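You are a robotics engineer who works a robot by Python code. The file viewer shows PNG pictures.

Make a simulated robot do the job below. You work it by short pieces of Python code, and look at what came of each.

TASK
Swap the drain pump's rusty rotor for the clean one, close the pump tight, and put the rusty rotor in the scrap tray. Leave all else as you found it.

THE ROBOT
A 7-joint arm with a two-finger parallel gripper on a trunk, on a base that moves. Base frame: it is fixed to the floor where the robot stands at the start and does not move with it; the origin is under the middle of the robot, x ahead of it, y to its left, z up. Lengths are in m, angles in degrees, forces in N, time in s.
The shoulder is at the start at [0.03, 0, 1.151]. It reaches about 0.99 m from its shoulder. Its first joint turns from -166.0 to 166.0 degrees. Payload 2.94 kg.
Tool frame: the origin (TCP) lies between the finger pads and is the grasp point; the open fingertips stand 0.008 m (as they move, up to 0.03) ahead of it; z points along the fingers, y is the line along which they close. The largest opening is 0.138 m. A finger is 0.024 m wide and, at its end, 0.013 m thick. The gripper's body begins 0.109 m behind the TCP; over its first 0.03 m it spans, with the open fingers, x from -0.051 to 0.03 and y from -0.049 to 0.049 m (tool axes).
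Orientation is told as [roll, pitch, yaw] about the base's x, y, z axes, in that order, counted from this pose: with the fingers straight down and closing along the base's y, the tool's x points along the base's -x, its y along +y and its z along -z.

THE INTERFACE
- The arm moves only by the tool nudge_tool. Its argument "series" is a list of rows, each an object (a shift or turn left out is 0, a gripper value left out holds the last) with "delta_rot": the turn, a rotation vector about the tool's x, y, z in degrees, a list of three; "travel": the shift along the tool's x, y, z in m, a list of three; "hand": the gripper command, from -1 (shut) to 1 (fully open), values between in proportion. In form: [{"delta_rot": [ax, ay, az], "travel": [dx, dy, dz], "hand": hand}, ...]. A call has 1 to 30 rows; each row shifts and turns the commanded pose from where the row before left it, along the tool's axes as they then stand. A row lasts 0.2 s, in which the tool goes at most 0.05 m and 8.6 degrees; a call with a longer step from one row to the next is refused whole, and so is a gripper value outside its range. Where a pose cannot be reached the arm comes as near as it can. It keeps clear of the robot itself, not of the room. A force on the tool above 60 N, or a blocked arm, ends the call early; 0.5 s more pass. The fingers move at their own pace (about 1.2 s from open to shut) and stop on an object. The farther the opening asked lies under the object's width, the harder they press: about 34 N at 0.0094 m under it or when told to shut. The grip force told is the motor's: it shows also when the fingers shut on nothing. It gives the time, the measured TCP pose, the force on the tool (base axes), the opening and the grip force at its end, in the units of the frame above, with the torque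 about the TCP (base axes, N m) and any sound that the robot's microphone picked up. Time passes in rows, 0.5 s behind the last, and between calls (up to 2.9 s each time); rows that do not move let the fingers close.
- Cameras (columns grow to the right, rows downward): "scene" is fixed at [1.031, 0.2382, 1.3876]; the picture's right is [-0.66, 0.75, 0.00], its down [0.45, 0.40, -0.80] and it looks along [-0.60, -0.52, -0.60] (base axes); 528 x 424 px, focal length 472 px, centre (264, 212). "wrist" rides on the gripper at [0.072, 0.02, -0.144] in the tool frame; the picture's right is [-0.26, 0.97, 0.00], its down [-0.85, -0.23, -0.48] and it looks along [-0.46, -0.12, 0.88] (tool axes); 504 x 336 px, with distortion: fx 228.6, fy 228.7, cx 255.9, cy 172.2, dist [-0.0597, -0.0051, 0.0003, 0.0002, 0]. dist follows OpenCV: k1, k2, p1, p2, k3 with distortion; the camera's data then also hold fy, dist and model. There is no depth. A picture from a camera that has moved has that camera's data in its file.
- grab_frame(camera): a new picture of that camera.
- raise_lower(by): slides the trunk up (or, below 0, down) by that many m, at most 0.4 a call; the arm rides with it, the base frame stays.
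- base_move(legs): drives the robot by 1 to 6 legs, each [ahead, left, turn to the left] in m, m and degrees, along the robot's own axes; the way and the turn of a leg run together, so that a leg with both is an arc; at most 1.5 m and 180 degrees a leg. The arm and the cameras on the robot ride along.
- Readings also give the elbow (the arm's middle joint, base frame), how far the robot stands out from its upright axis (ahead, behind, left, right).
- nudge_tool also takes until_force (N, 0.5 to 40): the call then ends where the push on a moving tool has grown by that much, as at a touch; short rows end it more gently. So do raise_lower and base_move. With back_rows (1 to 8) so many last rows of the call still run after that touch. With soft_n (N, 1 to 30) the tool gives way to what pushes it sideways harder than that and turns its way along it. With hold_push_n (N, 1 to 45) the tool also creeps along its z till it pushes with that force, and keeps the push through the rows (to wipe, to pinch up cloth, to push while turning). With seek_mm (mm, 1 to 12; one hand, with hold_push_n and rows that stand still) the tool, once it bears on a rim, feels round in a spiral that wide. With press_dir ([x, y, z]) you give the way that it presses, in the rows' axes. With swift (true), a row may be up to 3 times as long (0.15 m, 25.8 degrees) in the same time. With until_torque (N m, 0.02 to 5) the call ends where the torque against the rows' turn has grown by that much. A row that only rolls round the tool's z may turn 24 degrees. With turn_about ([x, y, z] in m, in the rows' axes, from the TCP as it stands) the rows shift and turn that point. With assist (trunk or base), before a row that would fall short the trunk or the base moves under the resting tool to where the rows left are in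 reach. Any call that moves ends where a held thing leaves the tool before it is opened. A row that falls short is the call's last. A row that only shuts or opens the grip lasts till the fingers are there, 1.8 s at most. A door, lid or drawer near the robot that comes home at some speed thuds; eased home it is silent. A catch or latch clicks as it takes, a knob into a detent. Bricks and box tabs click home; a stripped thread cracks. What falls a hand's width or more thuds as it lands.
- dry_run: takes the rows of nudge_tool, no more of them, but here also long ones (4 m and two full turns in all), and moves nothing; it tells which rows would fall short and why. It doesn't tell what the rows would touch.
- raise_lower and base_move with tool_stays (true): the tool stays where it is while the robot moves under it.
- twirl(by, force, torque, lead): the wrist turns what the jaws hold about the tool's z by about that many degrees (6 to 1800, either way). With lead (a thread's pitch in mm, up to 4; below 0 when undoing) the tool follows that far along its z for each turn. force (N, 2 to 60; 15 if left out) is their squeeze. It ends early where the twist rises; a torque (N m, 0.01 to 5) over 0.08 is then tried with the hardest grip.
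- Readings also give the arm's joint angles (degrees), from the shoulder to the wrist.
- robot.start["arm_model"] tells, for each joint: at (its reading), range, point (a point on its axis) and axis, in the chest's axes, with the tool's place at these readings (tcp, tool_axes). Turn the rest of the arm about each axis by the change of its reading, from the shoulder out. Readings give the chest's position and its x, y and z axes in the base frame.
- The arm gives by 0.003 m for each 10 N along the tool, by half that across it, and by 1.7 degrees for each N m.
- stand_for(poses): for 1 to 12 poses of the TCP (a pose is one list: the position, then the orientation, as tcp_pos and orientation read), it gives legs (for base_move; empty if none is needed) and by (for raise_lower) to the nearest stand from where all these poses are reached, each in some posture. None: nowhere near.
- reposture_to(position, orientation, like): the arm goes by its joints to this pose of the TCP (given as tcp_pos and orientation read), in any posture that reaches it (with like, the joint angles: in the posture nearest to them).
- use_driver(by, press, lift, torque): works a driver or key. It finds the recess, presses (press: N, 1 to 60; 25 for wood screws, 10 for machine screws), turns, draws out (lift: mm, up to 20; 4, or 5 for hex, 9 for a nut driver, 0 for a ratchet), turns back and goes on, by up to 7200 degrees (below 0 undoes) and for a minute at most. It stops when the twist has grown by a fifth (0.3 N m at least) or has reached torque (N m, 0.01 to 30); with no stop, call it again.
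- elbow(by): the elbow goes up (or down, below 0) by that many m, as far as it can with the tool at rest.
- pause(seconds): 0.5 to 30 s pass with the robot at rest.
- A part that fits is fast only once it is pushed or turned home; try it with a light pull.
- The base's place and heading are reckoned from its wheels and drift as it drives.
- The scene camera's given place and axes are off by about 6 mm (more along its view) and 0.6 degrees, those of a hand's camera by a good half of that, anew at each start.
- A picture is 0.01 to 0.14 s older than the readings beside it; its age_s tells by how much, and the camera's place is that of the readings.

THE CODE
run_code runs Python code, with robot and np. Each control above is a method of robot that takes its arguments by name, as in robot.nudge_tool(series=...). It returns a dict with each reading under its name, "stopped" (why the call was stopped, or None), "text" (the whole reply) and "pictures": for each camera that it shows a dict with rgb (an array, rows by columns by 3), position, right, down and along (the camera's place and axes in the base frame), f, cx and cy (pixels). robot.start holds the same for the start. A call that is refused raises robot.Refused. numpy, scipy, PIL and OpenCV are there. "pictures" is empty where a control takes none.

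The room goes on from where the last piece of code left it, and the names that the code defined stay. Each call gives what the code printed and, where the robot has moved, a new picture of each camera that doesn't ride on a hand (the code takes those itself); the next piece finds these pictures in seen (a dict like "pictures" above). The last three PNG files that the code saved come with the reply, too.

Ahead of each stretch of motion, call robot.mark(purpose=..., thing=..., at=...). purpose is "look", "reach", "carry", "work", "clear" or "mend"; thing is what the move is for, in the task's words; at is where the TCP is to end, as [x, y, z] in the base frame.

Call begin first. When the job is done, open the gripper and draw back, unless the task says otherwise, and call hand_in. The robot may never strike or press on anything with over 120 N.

Request:
begin()

```text
The code runs in /workdir/runs/start0.
time: 0.0
tcp_pos: [0.1379, -0.429, 1.0333]
orientation: [0.1, -0.1, -0.1]
ft_force: [-0.5, -0.6, 0.5]
moment: [-0.02, -0.01, 0.02]
gripper_width: 0.1381
finger_force: 0.0
joint angles: [74.5, 17.3, -1.6, 108.9, 0.6, 53.8, -76.3]
elbow: [0.0636, -0.1355, 1.4844]
trunk travel left (down, up): [-0.371, 0.083]
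robot x, y, heading: [-0.0008, 0.0009, 0.2]
stands out: [0.283, 0.283, 0.283, 0.522]
chest position: [-0.0003, 0.0007, 1.1508]
chest axes: [[1.0, 0.0, 0.0], [0.0, 1.0, 0.0], [0.0, 0.0, 1.0]]
at 0 s; pictures: scene
```

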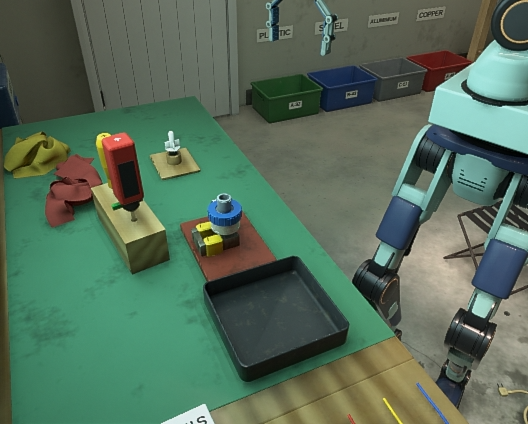

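```python
from PIL import Image
import json
s=robot.start
for k,v in s.items():
    if k not in('pictures','text'): print(k,v)
print({k:{kk:vv for kk,vv in v.items() if kk!='rgb'} for k,v in s['pictures'].items()})
a=robot.grab_frame(camera='scene'); b=robot.grab_frame(camera='wrist')
print(b['text'])
print({k:{kk:vv for kk,vv in v.items() if kk!='rgb'} for k,v in b['pictures'].items()})
sc=a['pictures']['scene']; w0=b['pictures']['wrist']
Image.fromarray(sc['rgb']).resize((1584,1272),Image.LANCZOS).save('sc.png')
Image.fromarray(w0['rgb']).resize((1512,1008),Image.LANCZOS).save('w.png')
```

```text
stopped None
time 0.0
tcp_pos [0.1379, -0.429, 1.0333]
orientation [0.1, -0.1, -0.1]
ft_force [-0.5, -0.6, 0.5]
moment [-0.02, -0.01, 0.02]
gripper_width 0.1381
finger_force 0.0
joint angles [74.5, 17.3, -1.6, 108.9, 0.6, 53.8, -76.3]
elbow [0.0636, -0.1355, 1.4844]
trunk travel left (down, up) [-0.371, 0.083]
robot x, y, heading [-0.0008, 0.0009, 0.2]
stands out [0.283, 0.283, 0.283, 0.522]
chest position [-0.0003, 0.0007, 1.1508]
chest axes [[1.0, 0.0, 0.0], [0.0, 1.0, 0.0], [0.0, 0.0, 1.0]]
arm_model {'at': [74.46, 17.3, -1.61, 108.91, 0.59, 53.79, -76.35], 'range': [[-164.0, 164.0], [-84.0, 118.0], [-147.0, 147.0], [2.0, 147.0], [-164.0, 164.0], [-115.0, 115.0], [-172.0, 172.0]], 'point': [[0.03, 0.0, -0.14], [0.03, 0.0, 0.0], [0.0386, -0.031, 0.1031], [0.0665, -0.1349, 0.3335], [0.0929, -0.2422, 0.295], [0.1383, -0.4288, 0.1544], [0.1383, -0.4288, 0.0844]], 'axis': [[0.0, 0.0, -1.0], [0.9635, 0.2679, 0.0], [0.0797, -0.2865, 0.9548], [0.9703, 0.2419, -0.0084], [0.1904, -0.7841, -0.5907], [0.9717, 0.236, 0.0], [0.0, -0.0001, -1.0]], 'slides': [False, False, False, False, False, False, False], 'tcp': [0.1383, -0.4289, -0.1176], 'tool_axes': [[-1.0, 0.0, 0.0], [0.0, 1.0, -0.0001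], [0.0, -0.0001, -1.0]]}
{'scene': {'position': array([1.031 , 0.2382, 1.3876]), 'right': array([-0.6568,  0.7541,  0.    ]), 'down': array([ 0.4548,  0.3961, -0.7977]), 'along': array([-0.6015, -0.5239, -0.6031]), 'f': 471.5, 'cx': 264.0, 'cy': 212.0, 'age_s': 0.046}, 'wrist': {'position': array([ 0.0649, -0.4091,  1.1772]), 'right': array([ 2.625e-01,  9.650e-01, -2.000e-04]), 'down': array([ 0.849 , -0.2309,  0.4753]), 'along': array([ 0.4587, -0.1248, -0.8798]), 'f': 228.6, 'cx': 255.9, 'cy': 172.2, 'fy': 228.7, 'dist': array([-0.0597, -0.0051,  0.0003,  0.0002,  0.    ]), 'model': 'radial', 'age_s': 0.027}}
taken
{'wrist': {'position': array([ 0.0649, -0.4091,  1.1772]), 'right': array([ 2.625e-01,  9.650e-01, -2.000e-04]), 'down': array([ 0.849 , -0.2309,  0.4753]), 'along': array([ 0.4587, -0.1248, -0.8798]), 'f': 228.6, 'cx': 255.9, 'cy': 172.2, 'fy': 228.7, 'dist': array([-0.0597, -0.0051,  0.0003,  0.0002,  0.    ]), 'model': 'radial', 'age_s': 0.027}}
at 0 s; pictures: sc.png, w.png
```

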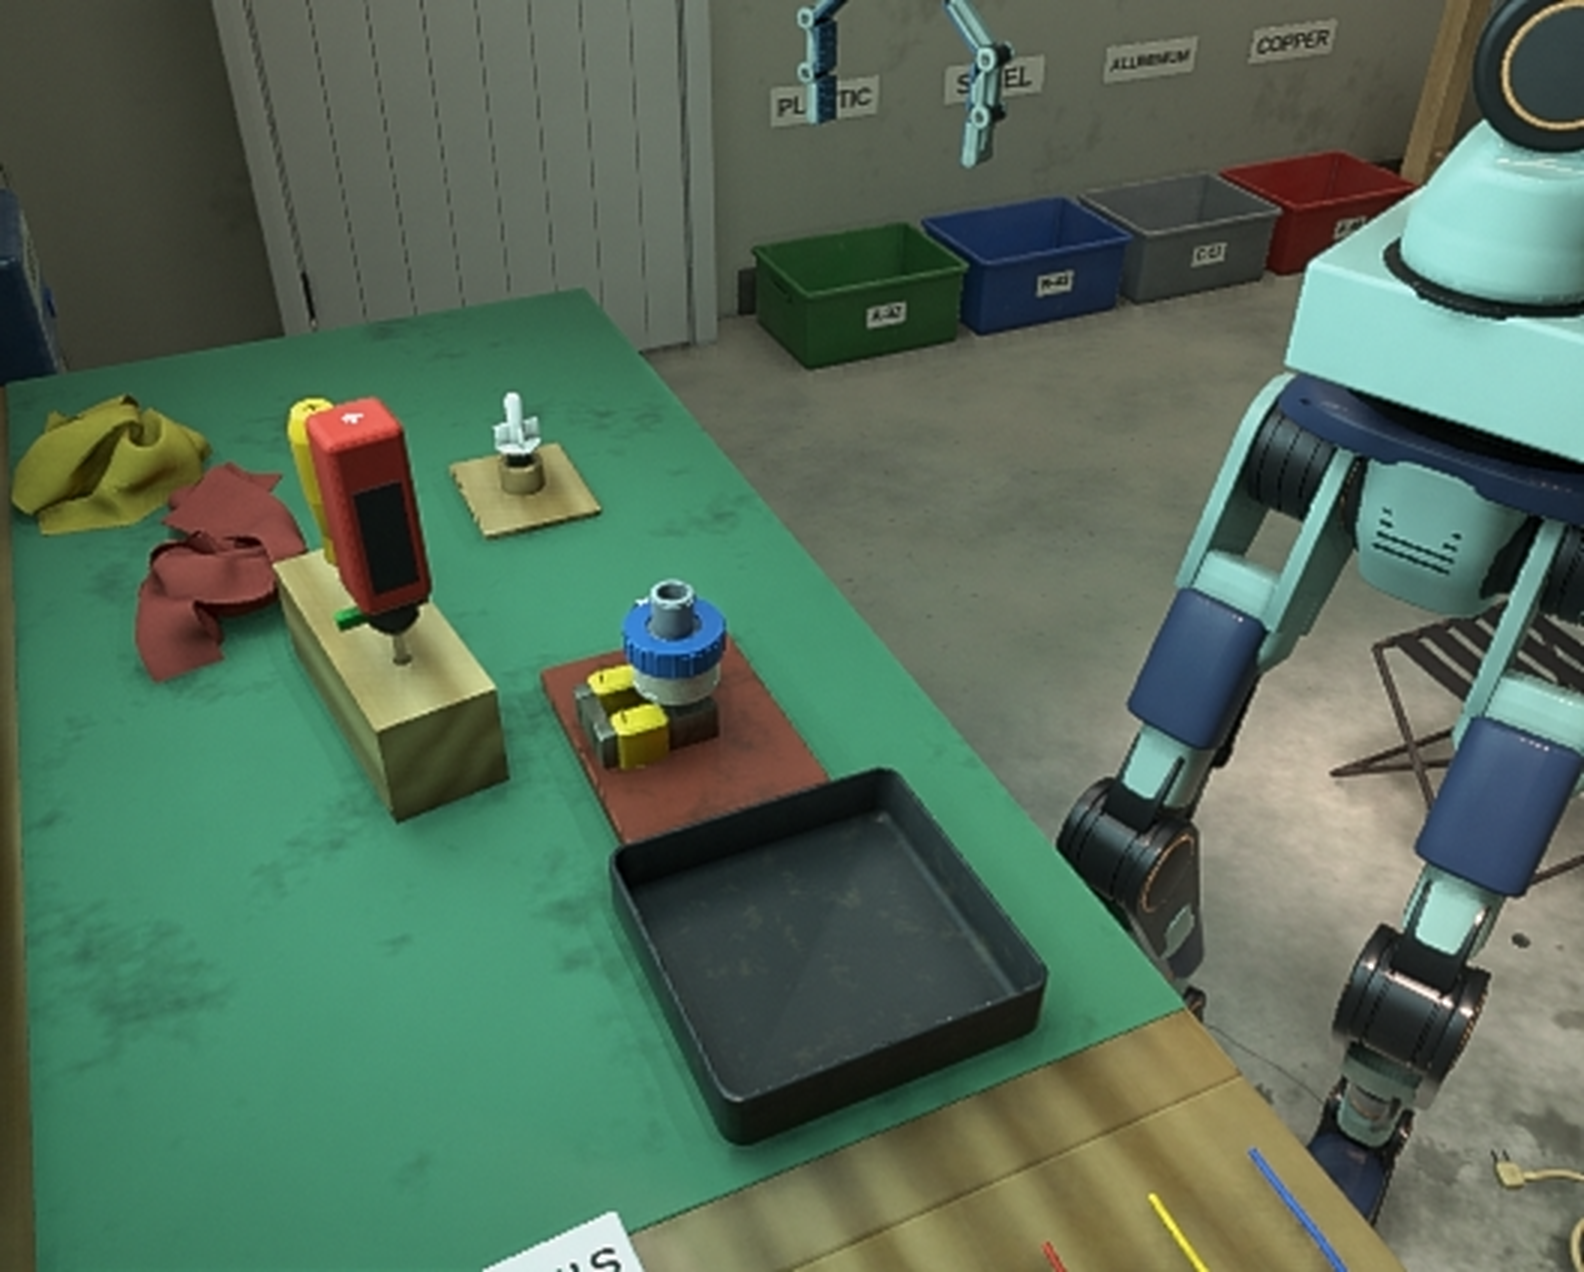

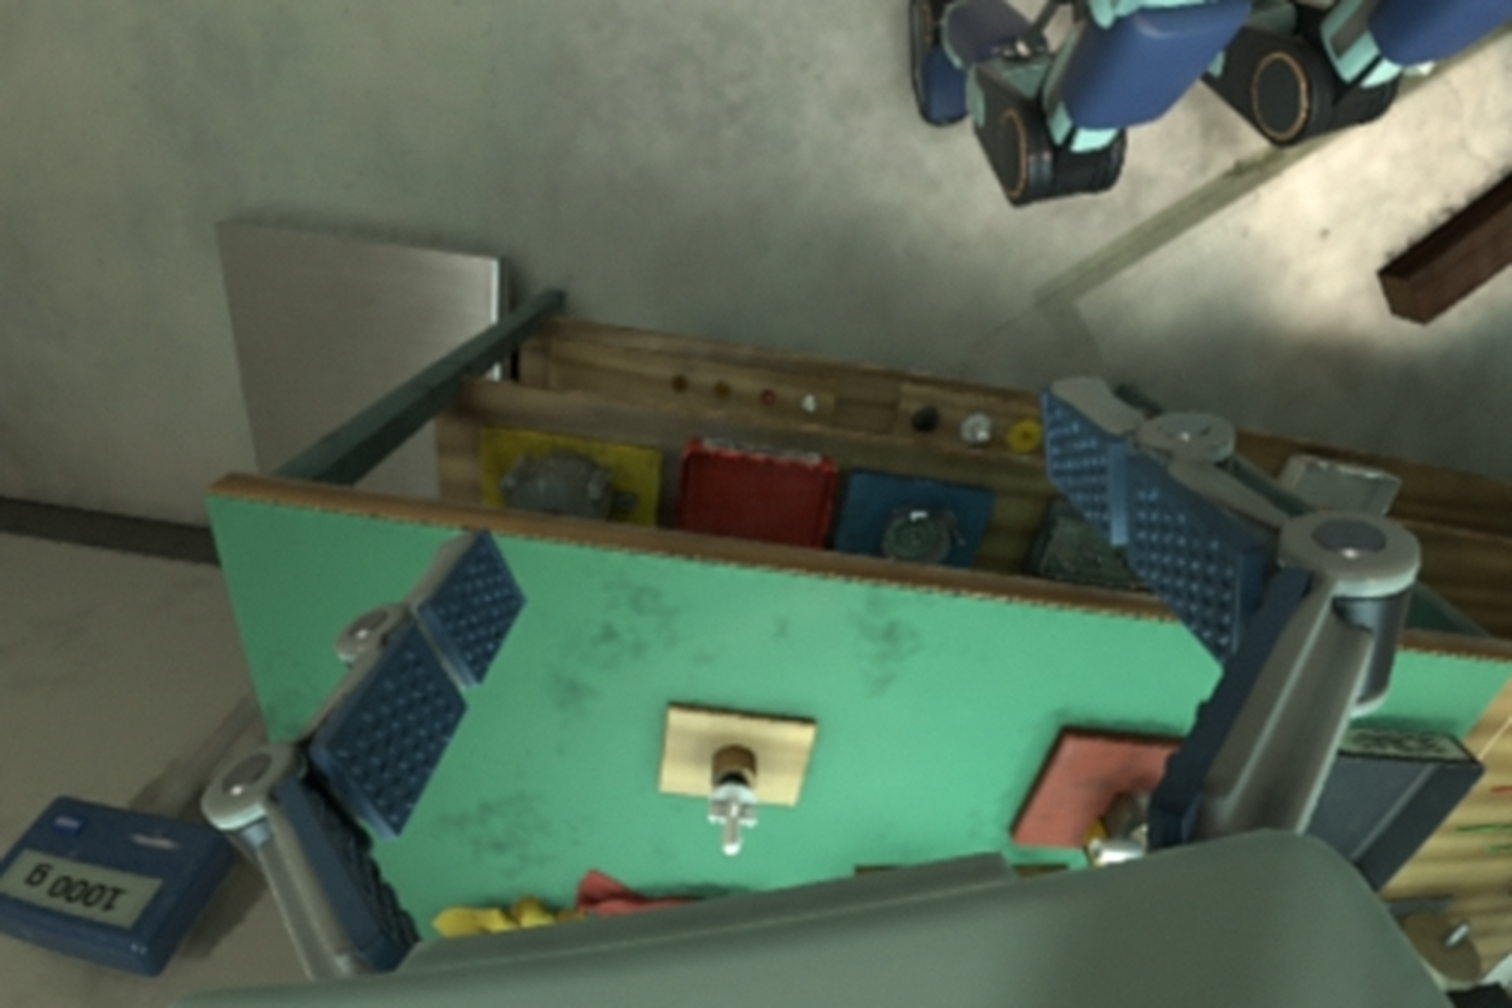

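```python
import cv2
from scipy.spatial.transform import Rotation as Rot
def ray(c,u,v):
    if 'dist' in c:
        K=np.array([[c['f'],0,c['cx']],[0,c['fy'],c['cy']],[0,0,1]])
        p=cv2.undistortPoints(np.array([[[u,v]]],float),K,np.array(c['dist']))[0,0]
    else: p=[(u-c['cx'])/c['f'],(v-c['cy'])/c['f']]
    d=c['along']+p[0]*c['right']+p[1]*c['down']
    return np.array(c['position']),d/np.linalg.norm(d)
def proj(c,P):
    q=np.array(P,float)-c['position']; x,y,z=q@c['right'],q@c['down'],q@c['along']
    x/=z;y/=z
    if 'dist' in c:
        k1,k2,p1,p2,k3=c['dist']; r2=x*x+y*y; g=1+k1*r2+k2*r2*r2
        x,y=x*g+2*p1*x*y+p2*(r2+2*x*x),y*g+p1*(r2+2*y*y)+2*p2*x*y
        return np.array([c['f']*x+c['cx'],c['fy']*y+c['cy']])
    return np.array([c['f']*x+c['cx'],c['f']*y+c['cy']])
def tri(*obs):
    A=np.zeros((3,3));b=np.zeros(3);rs=[]
    for c,u,v in obs:
        o,d=ray(c,u,v);M=np.eye(3)-np.outer(d,d);A+=M;b+=M@o;rs.append((o,M))
    P=np.linalg.solve(A,b)
    return P.round(4),[round(float(np.linalg.norm(M@(P-o))),4) for o,M in rs]
def onz(c,u,v,z):
    o,d=ray(c,u,v);return (o+d*(z-o[2])/d[2]).round(4)
def crop(c,box,k,name,grid=10):
    from PIL import ImageDraw
    im=Image.fromarray(c['rgb']).crop(box).resize(((box[2]-box[0])*k,(box[3]-box[1])*k),Image.BICUBIC)
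    d=ImageDraw.Draw(im)
    if grid:
        for u in range((box[0]//grid+1)*grid,box[2],grid):
            x=(u-box[0]+.5)*k; d.line([x,0,x,8],fill=(255,255,0)); d.text((x+2,8),str(u),fill=(255,255,0))
        for v in range((box[1]//grid+1)*grid,box[3],grid):
            y=(v-box[1]+.5)*k; d.line([0,y,8,y],fill=(255,255,0)); d.text((10,y-5),str(v),fill=(255,255,0))
    im.save(name); return im
def avg(cam,n=8):
    ps=[robot.grab_frame(camera=cam)['pictures'][cam] for _ in range(n)]
    c=dict(ps[-1]); c['rgb']=np.mean([p['rgb'].astype(float) for p in ps],0).round().astype(np.uint8); return c
sc=avg('scene'); w0=avg('wrist')
crop(sc,(170,175,290,290),10,'a.png'); crop(sc,(140,120,210,190),14,'b.png'); crop(w0,(200,220,290,300),12,'c.png')
```

```text
at 0 s; pictures: a.png, b.png, c.png
```

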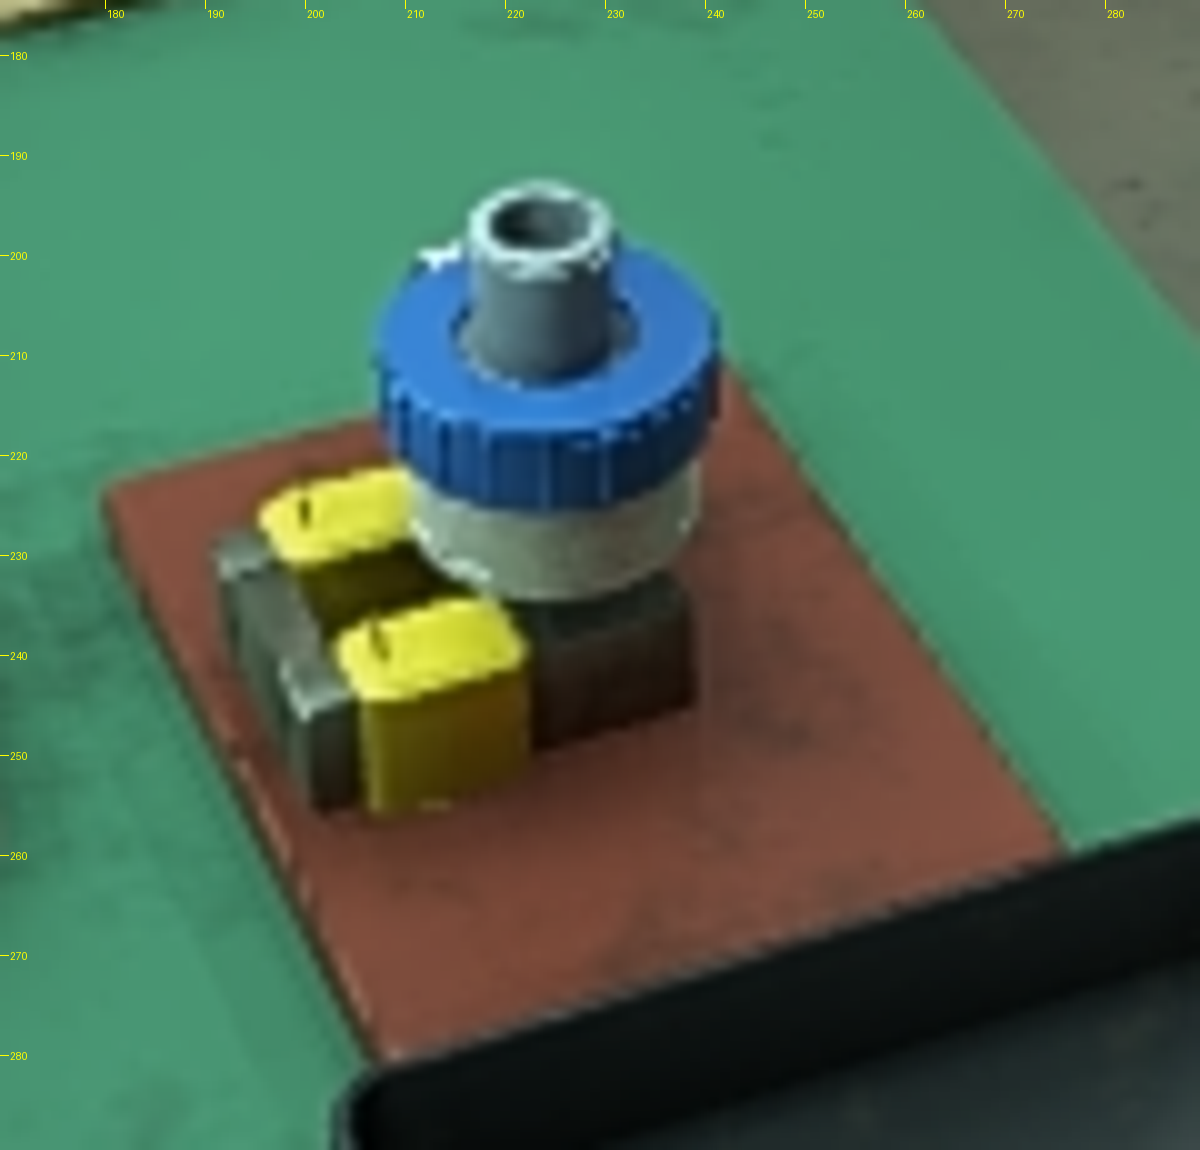

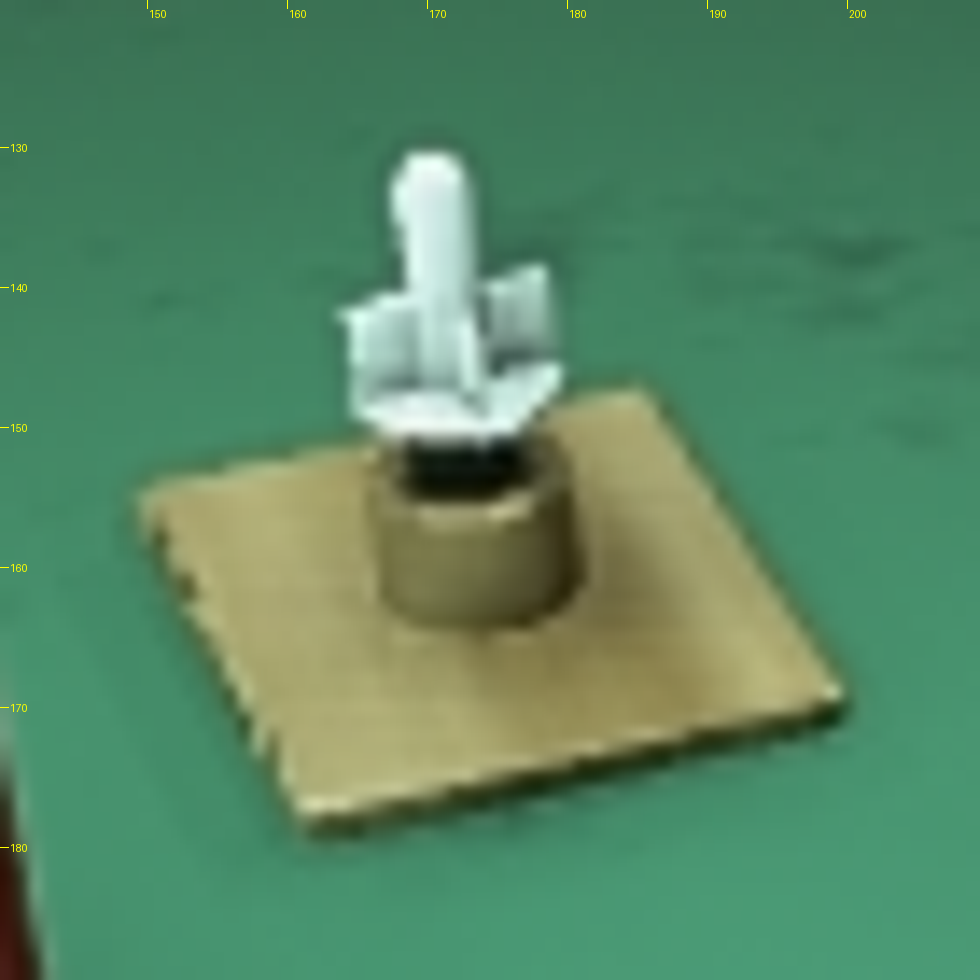

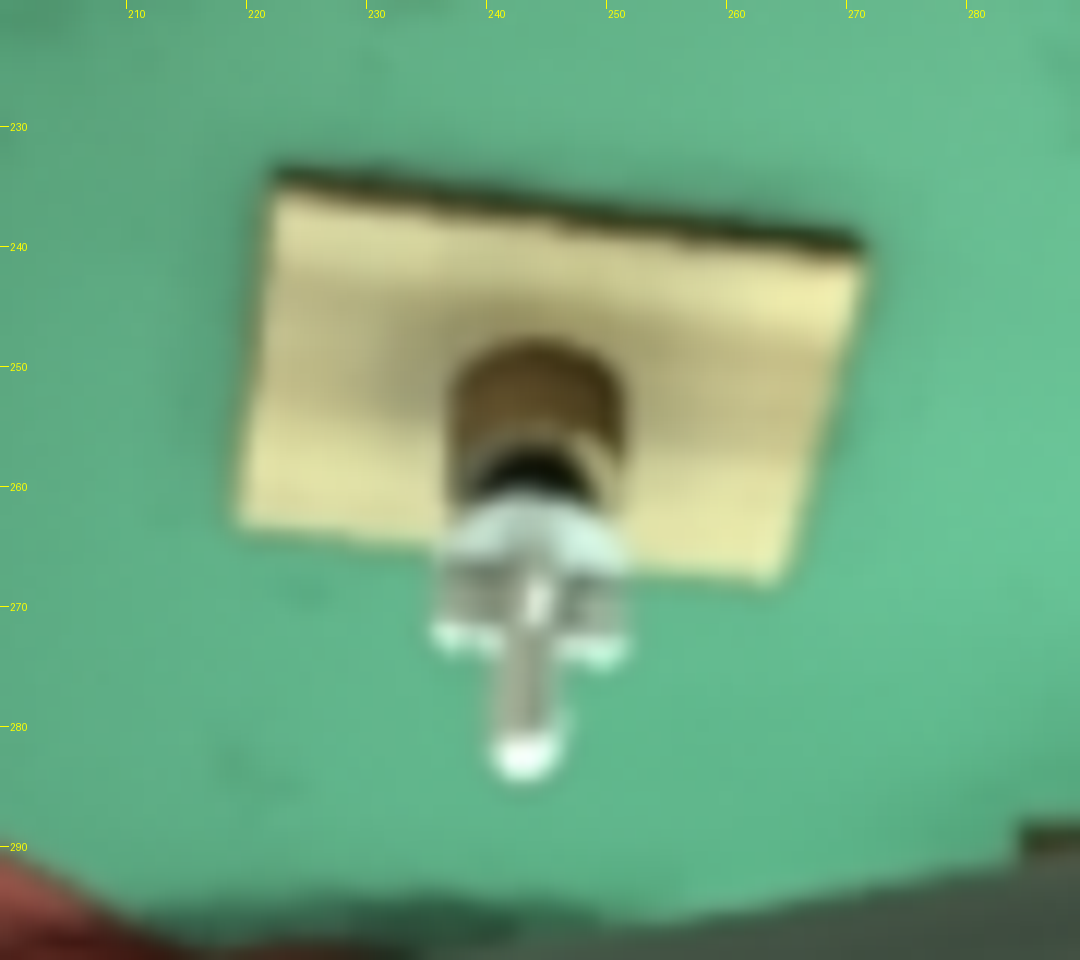

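```python
print('stem top',tri((sc,170.2,131.7),(w0,243.2,282.3)))
print('plate corners')
for a,b in [((185.3,147.2),(222.3,235.7)),((199.8,168.8),(271.7,241.3)),((161,177),(264.5,268.3)),((149.3,154.7),(219,263.3))]:
    print(tri((sc,*a),(w0,*b)))
print('table corner',tri((sc,195,96.3),(w0,70,165.5)))
print('red plate',tri((sc,180,223.6),(w0,337.5,280.5)))
crop(w0,(320,220,504,336),7,'a.png')
crop(sc,(70,110,190,290),6,'b.png')
crop(sc,(190,240,370,390),6,'c.png')
```

```text
stem top (array([ 0.4501, -0.5426,  0.8907]), [0.0044, 0.0044])
plate corners
(array([ 0.3878, -0.5743,  0.8139]), [0.0039, 0.0039])
(array([ 0.4316, -0.4752,  0.8134]), [0.0034, 0.0034])
(array([ 0.5135, -0.5124,  0.8142]), [0.0042, 0.0042])
(array([ 0.4692, -0.6114,  0.8139]), [0.004, 0.004])
table corner (array([ 0.1522, -0.8019,  0.8063]), [0.0019, 0.0019])
red plate (array([ 0.5996, -0.3481,  0.8202]), [0.0036, 0.0036])
at 0 s; pictures: a.png, b.png, c.png
```

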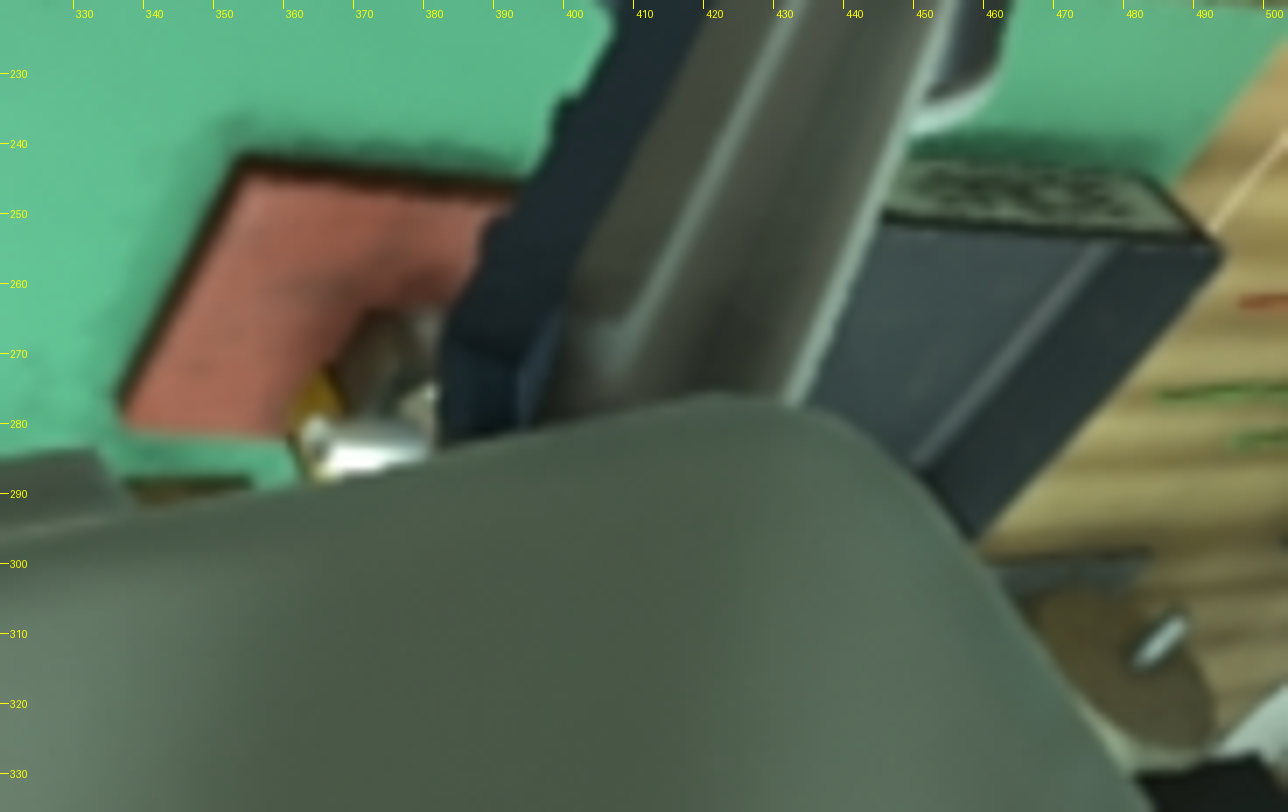

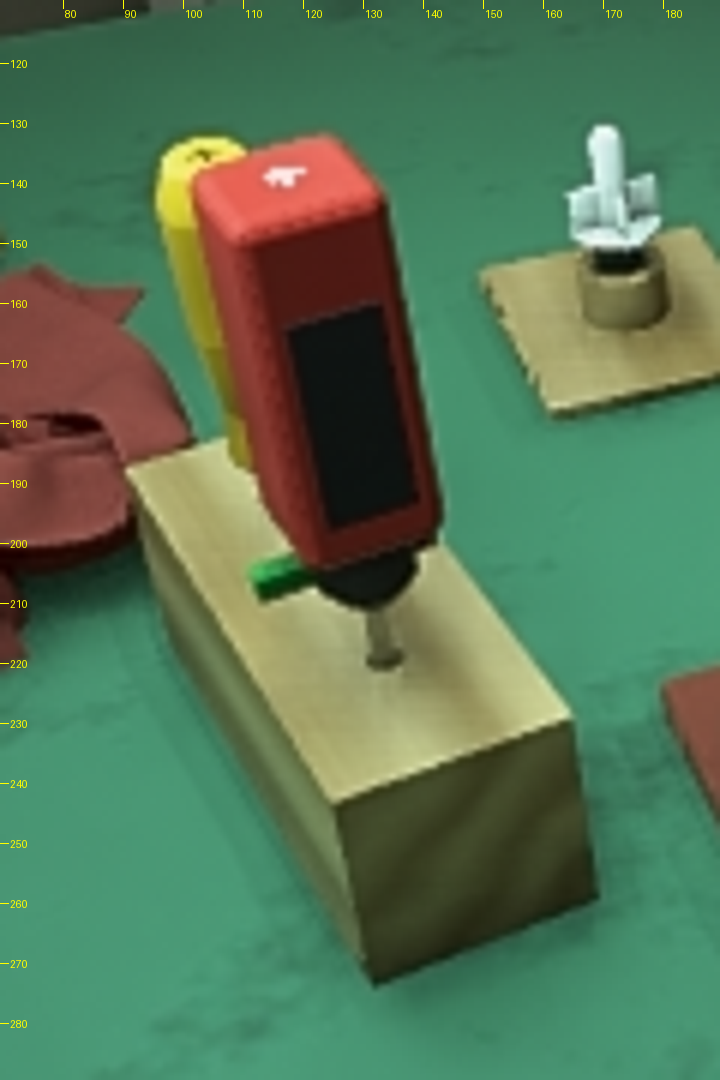

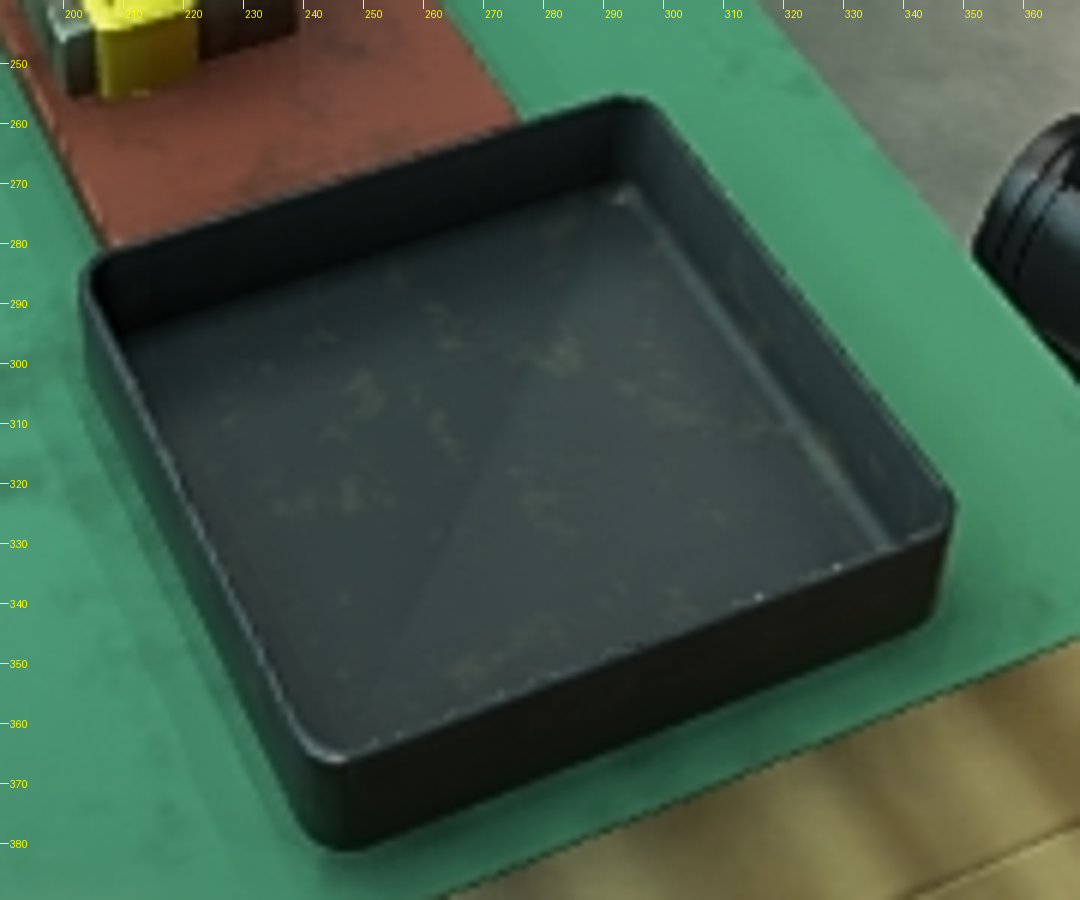

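```python
zt=0.808
for n,p,z in [('stator',(222.5,249.5),.817),('stator',(239,245.3),.817),('stator',(201,255.5),.817),('red',(180,223.6),.817),('red',(208,280.5),.817),('red',(276,259.5),.817),('red',(242,210.5),.817),
  ('tray',(245,381),zt),('tray',(345,342),zt),('block',(131.5,273.5),zt),('block',(169,259),zt),('block',(97,215),zt),('edge',(195,96.3),zt),('edge',(394,336),zt)]:
    print(n,onz(sc,*p,z))
for p in [(353.5,244.3),(337.5,280.5)]: print('w red',onz(w0,*p,.817))
print(tri((sc,213.5,200),(w0,365,282)))
for z in [.86,.87,.88,.89,.90,.91]:
    P=onz(sc,224,208.2,z); d=(P-sc['position'])@sc['along']; print(z,P,'ring dia',34*d/471.5,'spigot',14.3*d/471.5, onz(sc,223.5,197.3,z+.022))
for z in [.84,.85,.86]: print(z,[onz(sc,*p,z) for p in [(204,284),(295,255),(349,325),(244,367)]])
for z in [.86,.87,.88]: print(z,[onz(sc,*p,z) for p in [(125.3,243),(164.7,229),(90,187.5),(133.5,219.5)]])
```

```text
stator [ 0.5965 -0.2401  0.817 ]
stator [ 0.5685 -0.2255  0.817 ]
stator [ 0.6332 -0.2577  0.817 ]
red [ 0.5973 -0.356   0.817 ]
red [ 0.668 -0.203  0.817]
red [ 0.5531 -0.1498  0.817 ]
red [ 0.4873 -0.2942  0.817 ]
tray [ 0.7624 -0.0306  0.808 ]
tray [0.6163 0.0374 0.808 ]
block [ 0.7379 -0.3226  0.808 ]
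block [ 0.6711 -0.3021  0.808 ]
block [ 0.6822 -0.5132  0.808 ]
edge [ 0.1531 -0.8025  0.808 ]
edge [0.5583 0.0872 0.808 ]
w red [ 0.4834 -0.3     0.817 ]
w red [ 0.6002 -0.345   0.817 ]
(array([ 0.5494, -0.3005,  0.8708]), [0.0052, 0.0052])
0.86 [ 0.5452 -0.2844  0.86  ] ring dia 0.06375951134676563 spigot 0.026816500360551426 [ 0.542  -0.2873  0.882 ]
0.87 [ 0.5544 -0.2745  0.87  ] ring dia 0.06255156237539766 spigot 0.02630845123435843 [ 0.5517 -0.2769  0.892 ]
0.88 [ 0.5636 -0.2646  0.88  ] ring dia 0.06134361340402968 spigot 0.025800402108165428 [ 0.5613 -0.2665  0.902 ]
0.89 [ 0.5728 -0.2547  0.89  ] ring dia 0.06013566443266172 spigot 0.02529235298197243 [ 0.571  -0.2561  0.912 ]
0.9 [ 0.582  -0.2448  0.9   ] ring dia 0.05892771546129374 spigot 0.024784303855779424 [ 0.5807 -0.2458  0.922 ]
0.91 [ 0.5912 -0.2349  0.91  ] ring dia 0.05771976648992575 spigot 0.024276254729586423 [ 0.5903 -0.2354  0.932 ]
0.84 [array([ 0.6922, -0.1844,  0.84  ]), array([ 0.5423, -0.1168,  0.84  ]), array([0.6098, 0.0362, 0.84  ]), array([ 0.7626, -0.0312,  0.84  ])]
0.85 [array([ 0.6984, -0.1766,  0.85  ]), array([ 0.5512, -0.1104,  0.85  ]), array([0.6175, 0.0399, 0.85  ]), array([ 0.7675, -0.0263,  0.85  ])]
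0.86 [array([ 0.7046, -0.1689,  0.86  ]), array([ 0.5601, -0.1039,  0.86  ]), array([0.6252, 0.0436, 0.86  ]), array([ 0.7724, -0.0213,  0.86  ])]
0.86 [array([ 0.7265, -0.341 ,  0.86  ]), array([ 0.6579, -0.3199,  0.86  ]), array([ 0.6715, -0.5347,  0.86  ]), array([ 0.6776, -0.3841,  0.86  ])]
0.87 [array([ 0.7322, -0.33  ,  0.87  ]), array([ 0.665 , -0.3094,  0.87  ]), array([ 0.6783, -0.52  ,  0.87  ]), array([ 0.6843, -0.3723,  0.87  ])]
0.88 [array([ 0.738 , -0.3191,  0.88  ]), array([ 0.6721, -0.2988,  0.88  ]), array([ 0.6851, -0.5054,  0.88  ]), array([ 0.691 , -0.3605,  0.88  ])]
at 0 s; pictures: none, as the robot has not moved
```

```python
R0=np.diag([-1.,1,-1])
def Rof(o): return Rot.from_euler('xyz',o,degrees=True).as_matrix()@R0
def oof(R): return Rot.from_matrix(R@R0.T).as_euler('xyz',degrees=True)
def hw(w): return float(np.clip(w/0.069-1,-1,1))
class S: pass
S.p=np.array(s['tcp_pos'],float); S.R=Rof(s['orientation']); S.h=1.0; S.last=s
def upd(r,show=True):
    S.last=r
    if show:
        print({k:r.get(k) for k in ['stopped','time','tcp_pos','orientation','ft_force','moment','gripper_width','finger_force','joint angles']})
        ex=[l for l in r['text'].split('\n') if not any(l.startswith(k) for k in ['time','tcp_pos','orientation','ft_force','moment','gripper_width','finger_force','joint angles','elbow','trunk travel','robot x','stands out','chest'])]
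        if ex: print('  >>',ex)
    S.p=np.array(r['tcp_pos'],float); S.R=Rof(r['orientation'])
    return r
def rows_from(poses,hands=None,p=None,R=None):
    p=S.p.copy() if p is None else p; R=S.R.copy() if R is None else R; out=[]
    for i,(q,Q) in enumerate(poses):
        row={'travel':(R.T@(q-p)).tolist(),'delta_rot':Rot.from_matrix(R.T@Q).as_rotvec(degrees=True).tolist()}
        if hands is not None and hands[i] is not None: row['hand']=float(hands[i])
        out.append(row); p,R=q,Q
    return out
def path(pts,o=None,v=0.04,w=7.5,blend=0.03,nmin=2,rot_span=(0,1)):
    # rounded polyline from the present pose, eased at both ends
    P=[S.p.copy()]+[np.array(x,float) for x in pts]; D=[P[0]]
    for i in range(1,len(P)-1):
        a,b,c=P[i-1],P[i],P[i+1]; r=min(blend,np.linalg.norm(b-a)*(0.9 if i==1 else .5),np.linalg.norm(c-b)*(0.9 if i==len(P)-2 else .5))
        A=b+(a-b)/np.linalg.norm(a-b)*r; C=b+(c-b)/np.linalg.norm(c-b)*r
        for t in np.linspace(0,1,12): D.append((1-t)**2*A+2*t*(1-t)*b+t*t*C)
    D.append(P[-1]); D=np.array(D); L=np.r_[0,np.cumsum(np.linalg.norm(np.diff(D,axis=0),axis=1)+1e-9)]
    Q=S.R if o is None else Rof(o); rv=Rot.from_matrix(Q@S.R.T).as_rotvec(); ang=np.degrees(np.linalg.norm(rv))
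    for n in range(nmin,61):
        k=np.arange(n)+.5; ramp=min(3,n/2); sp=np.minimum(1,np.minimum(k,n-k)/ramp+0.05); f=np.cumsum(sp)/sp.sum()
        g=np.clip((f-rot_span[0])/(rot_span[1]-rot_span[0]),0,1)
        if sp.max()/sp.sum()*L[-1]<=v and np.diff(np.r_[0,g]).max()*ang<=w: break
    return [(np.array([np.interp(x*L[-1],L,D[:,j]) for j in range(3)]),Rot.from_rotvec(rv*y).as_matrix()@S.R) for x,y in zip(f,g)]
def go(pts,o=None,width=None,hspan=(0,1),v=0.04,w=7.5,blend=0.03,nmin=2,rot_span=(0,1),dry=False,**kw):
    ps=path(pts,o,v,w,blend,nmin,rot_span); n=len(ps); hs=None
    if width is not None:
        h1=hw(width); hs=[S.h+(h1-S.h)*np.clip(((i+1)/n-hspan[0])/(hspan[1]-hspan[0]),0,1) for i in range(n)]
    rows=rows_from(ps,hs)
    if dry: print(n,robot.dry_run(series=rows)['text']); return
    r=upd(robot.nudge_tool(series=rows,**kw))
    if width is not None: S.h=h1
    return r
go([[0.50,-0.285,1.0]],[0,0,-25],width=0.088,dry=True)
robot.mark(purpose='reach',thing="drain pump's ring cover",at=[0.50,-0.285,1.0])
r=go([[0.50,-0.285,1.0]],[0,0,-25],width=0.088,v=0.045)
print(r['pictures'].keys())
w1=avg('wrist'); s1=avg('scene')
crop(w1,(0,0,504,336),3,'a.png',grid=20)
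```

```text
13 every row is in reach
{'stopped': None, 'time': 2.8, 'tcp_pos': [0.503, -0.2822, 1.0001], 'orientation': [0.1, 0.3, -24.7], 'ft_force': [0.7, 1.1, 0.3], 'moment': [-0.02, 0.01, 0.01], 'gripper_width': 0.0884, 'finger_force': 0.1, 'joint angles': [32.1, 35.2, 1.7, 86.4, -1.1, 58.6, -5.3]}
  >> ["joints allow a turn about the tool's z of: [220.0, -200.0]"]
dict_keys([])
at 3 s; pictures: scene, a.png
```

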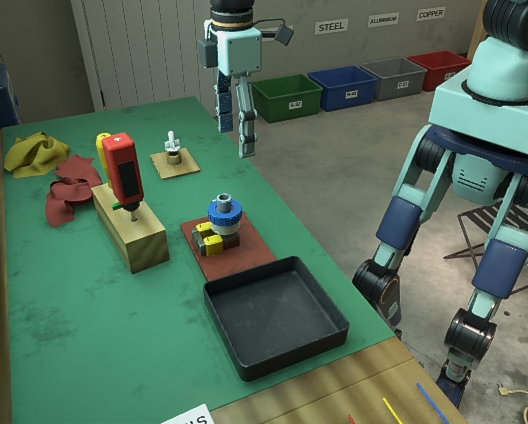

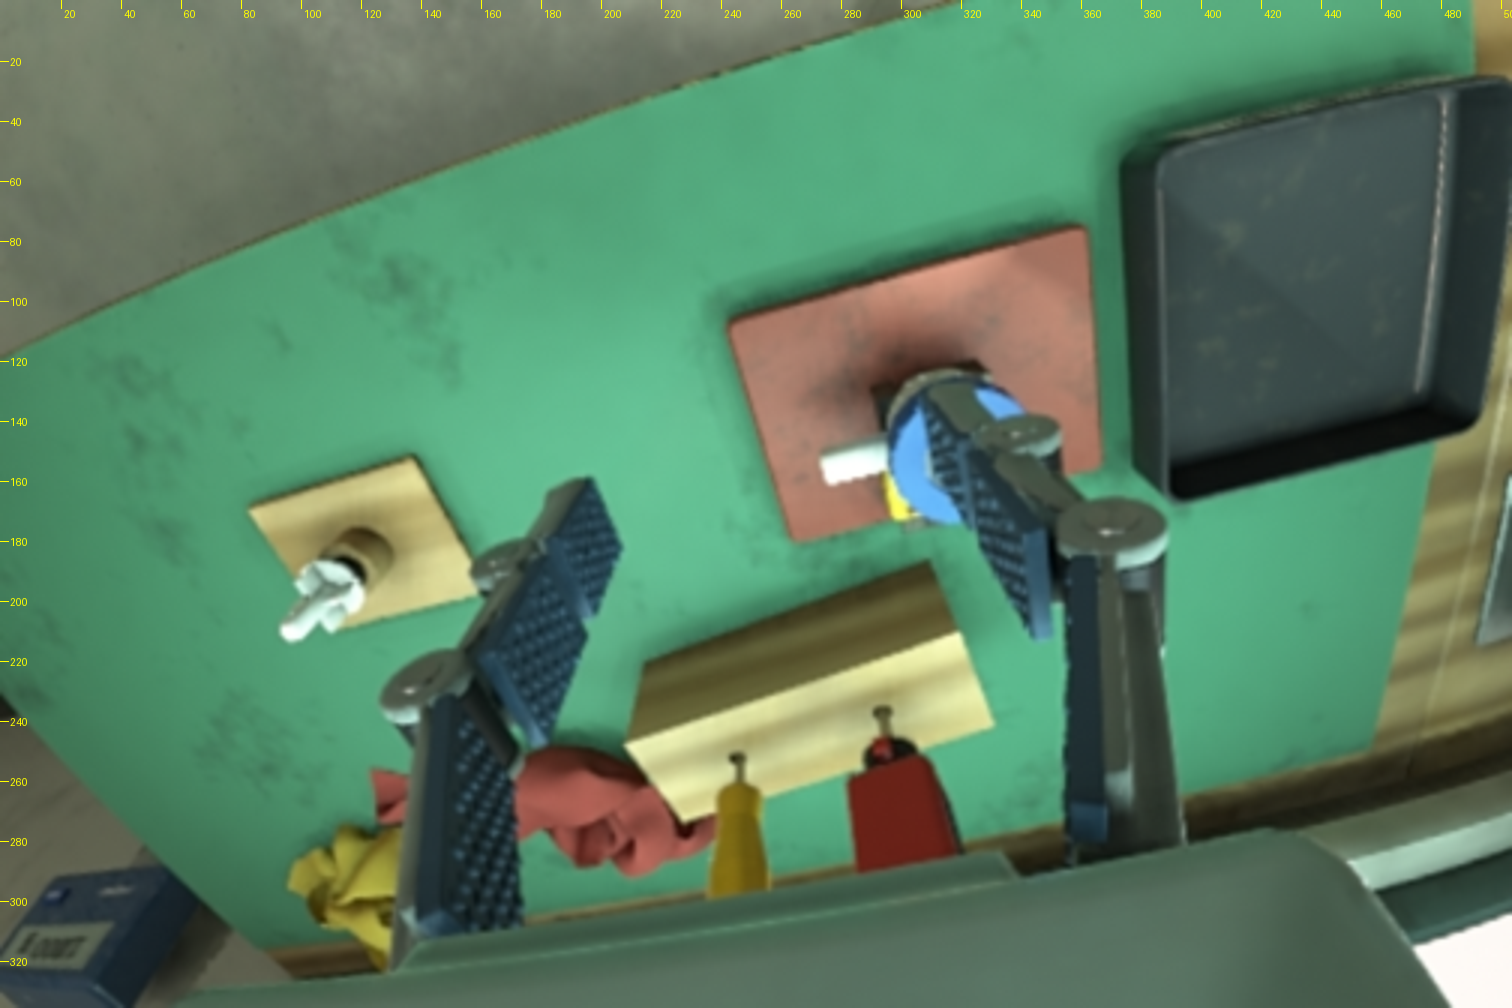

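```python
print(r['text'])
print({k:v for k,v in w1.items() if k!='rgb'})
print(robot.grab_frame(camera='wrist').keys())
def camtool(c,p,R): return R.T@(c['position']-p), R.T@np.array([c['right'],c['down'],c['along']]).T
print(camtool(w0,np.array(s['tcp_pos']),Rof(s['orientation']))); print(camtool(w1,S.p,S.R))
crop(w1,(230,60,380,200),8,'a.png'); crop(w1,(70,140,170,225),10,'b.png'); crop(s1,(185,10,305,170),7,'c.png')
```

```text
time: 2.8
tcp_pos: [0.503, -0.2822, 1.0001]
orientation: [0.1, 0.3, -24.7]
ft_force: [0.7, 1.1, 0.3]
moment: [-0.02, 0.01, 0.01]
gripper_width: 0.0884
finger_force: 0.1
joint angles: [32.1, 35.2, 1.7, 86.4, -1.1, 58.6, -5.3]
elbow: [0.2281, -0.1245, 1.4255]
joints allow a turn about the tool's z of: [220.0, -200.0]
trunk travel left (down, up): [-0.371, 0.083]
robot x, y, heading: [-0.0008, 0.0009, 0.2]
stands out: [0.556, 0.283, 0.283, 0.347]
chest position: [-0.0003, 0.0008, 1.1508]
chest axes: [[1.0, 0.0, 0.0], [0.0, 1.0, -0.0001], [0.0, 0.0001, 1.0]]
{'position': array([ 0.4442, -0.2342,  1.1435]), 'right': array([6.418e-01, 7.669e-01, 3.000e-04]), 'down': array([ 0.6756, -0.5656,  0.4728]), 'along': array([ 0.3627, -0.3033, -0.8811]), 'f': 228.6, 'cx': 255.9, 'cy': 172.2, 'fy': 228.7, 'dist': array([-0.0597, -0.0051,  0.0003,  0.0002,  0.    ]), 'model': 'radial', 'age_s': 0.032}
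dict_keys(['stopped', 'text', 'taken', 'pictures'])
(array([ 0.07278336,  0.02002391, -0.14399252]), array([[-0.26081461, -0.85022996, -0.45738088],
       [ 0.96545406, -0.22859055, -0.12553597],
       [ 0.00234025, -0.47421648,  0.88038186]]))
(array([ 0.07422773,  0.01928738, -0.14297986]), array([[-2.62613119e-01, -8.47646525e-01, -4.60862153e-01],
       [ 9.64923463e-01, -2.30707929e-01, -1.25523572e-01],
       [ 9.05255234e-06, -4.77648177e-01,  8.78481246e-01]]))
at 3 s; pictures: a.png, b.png, c.png
```

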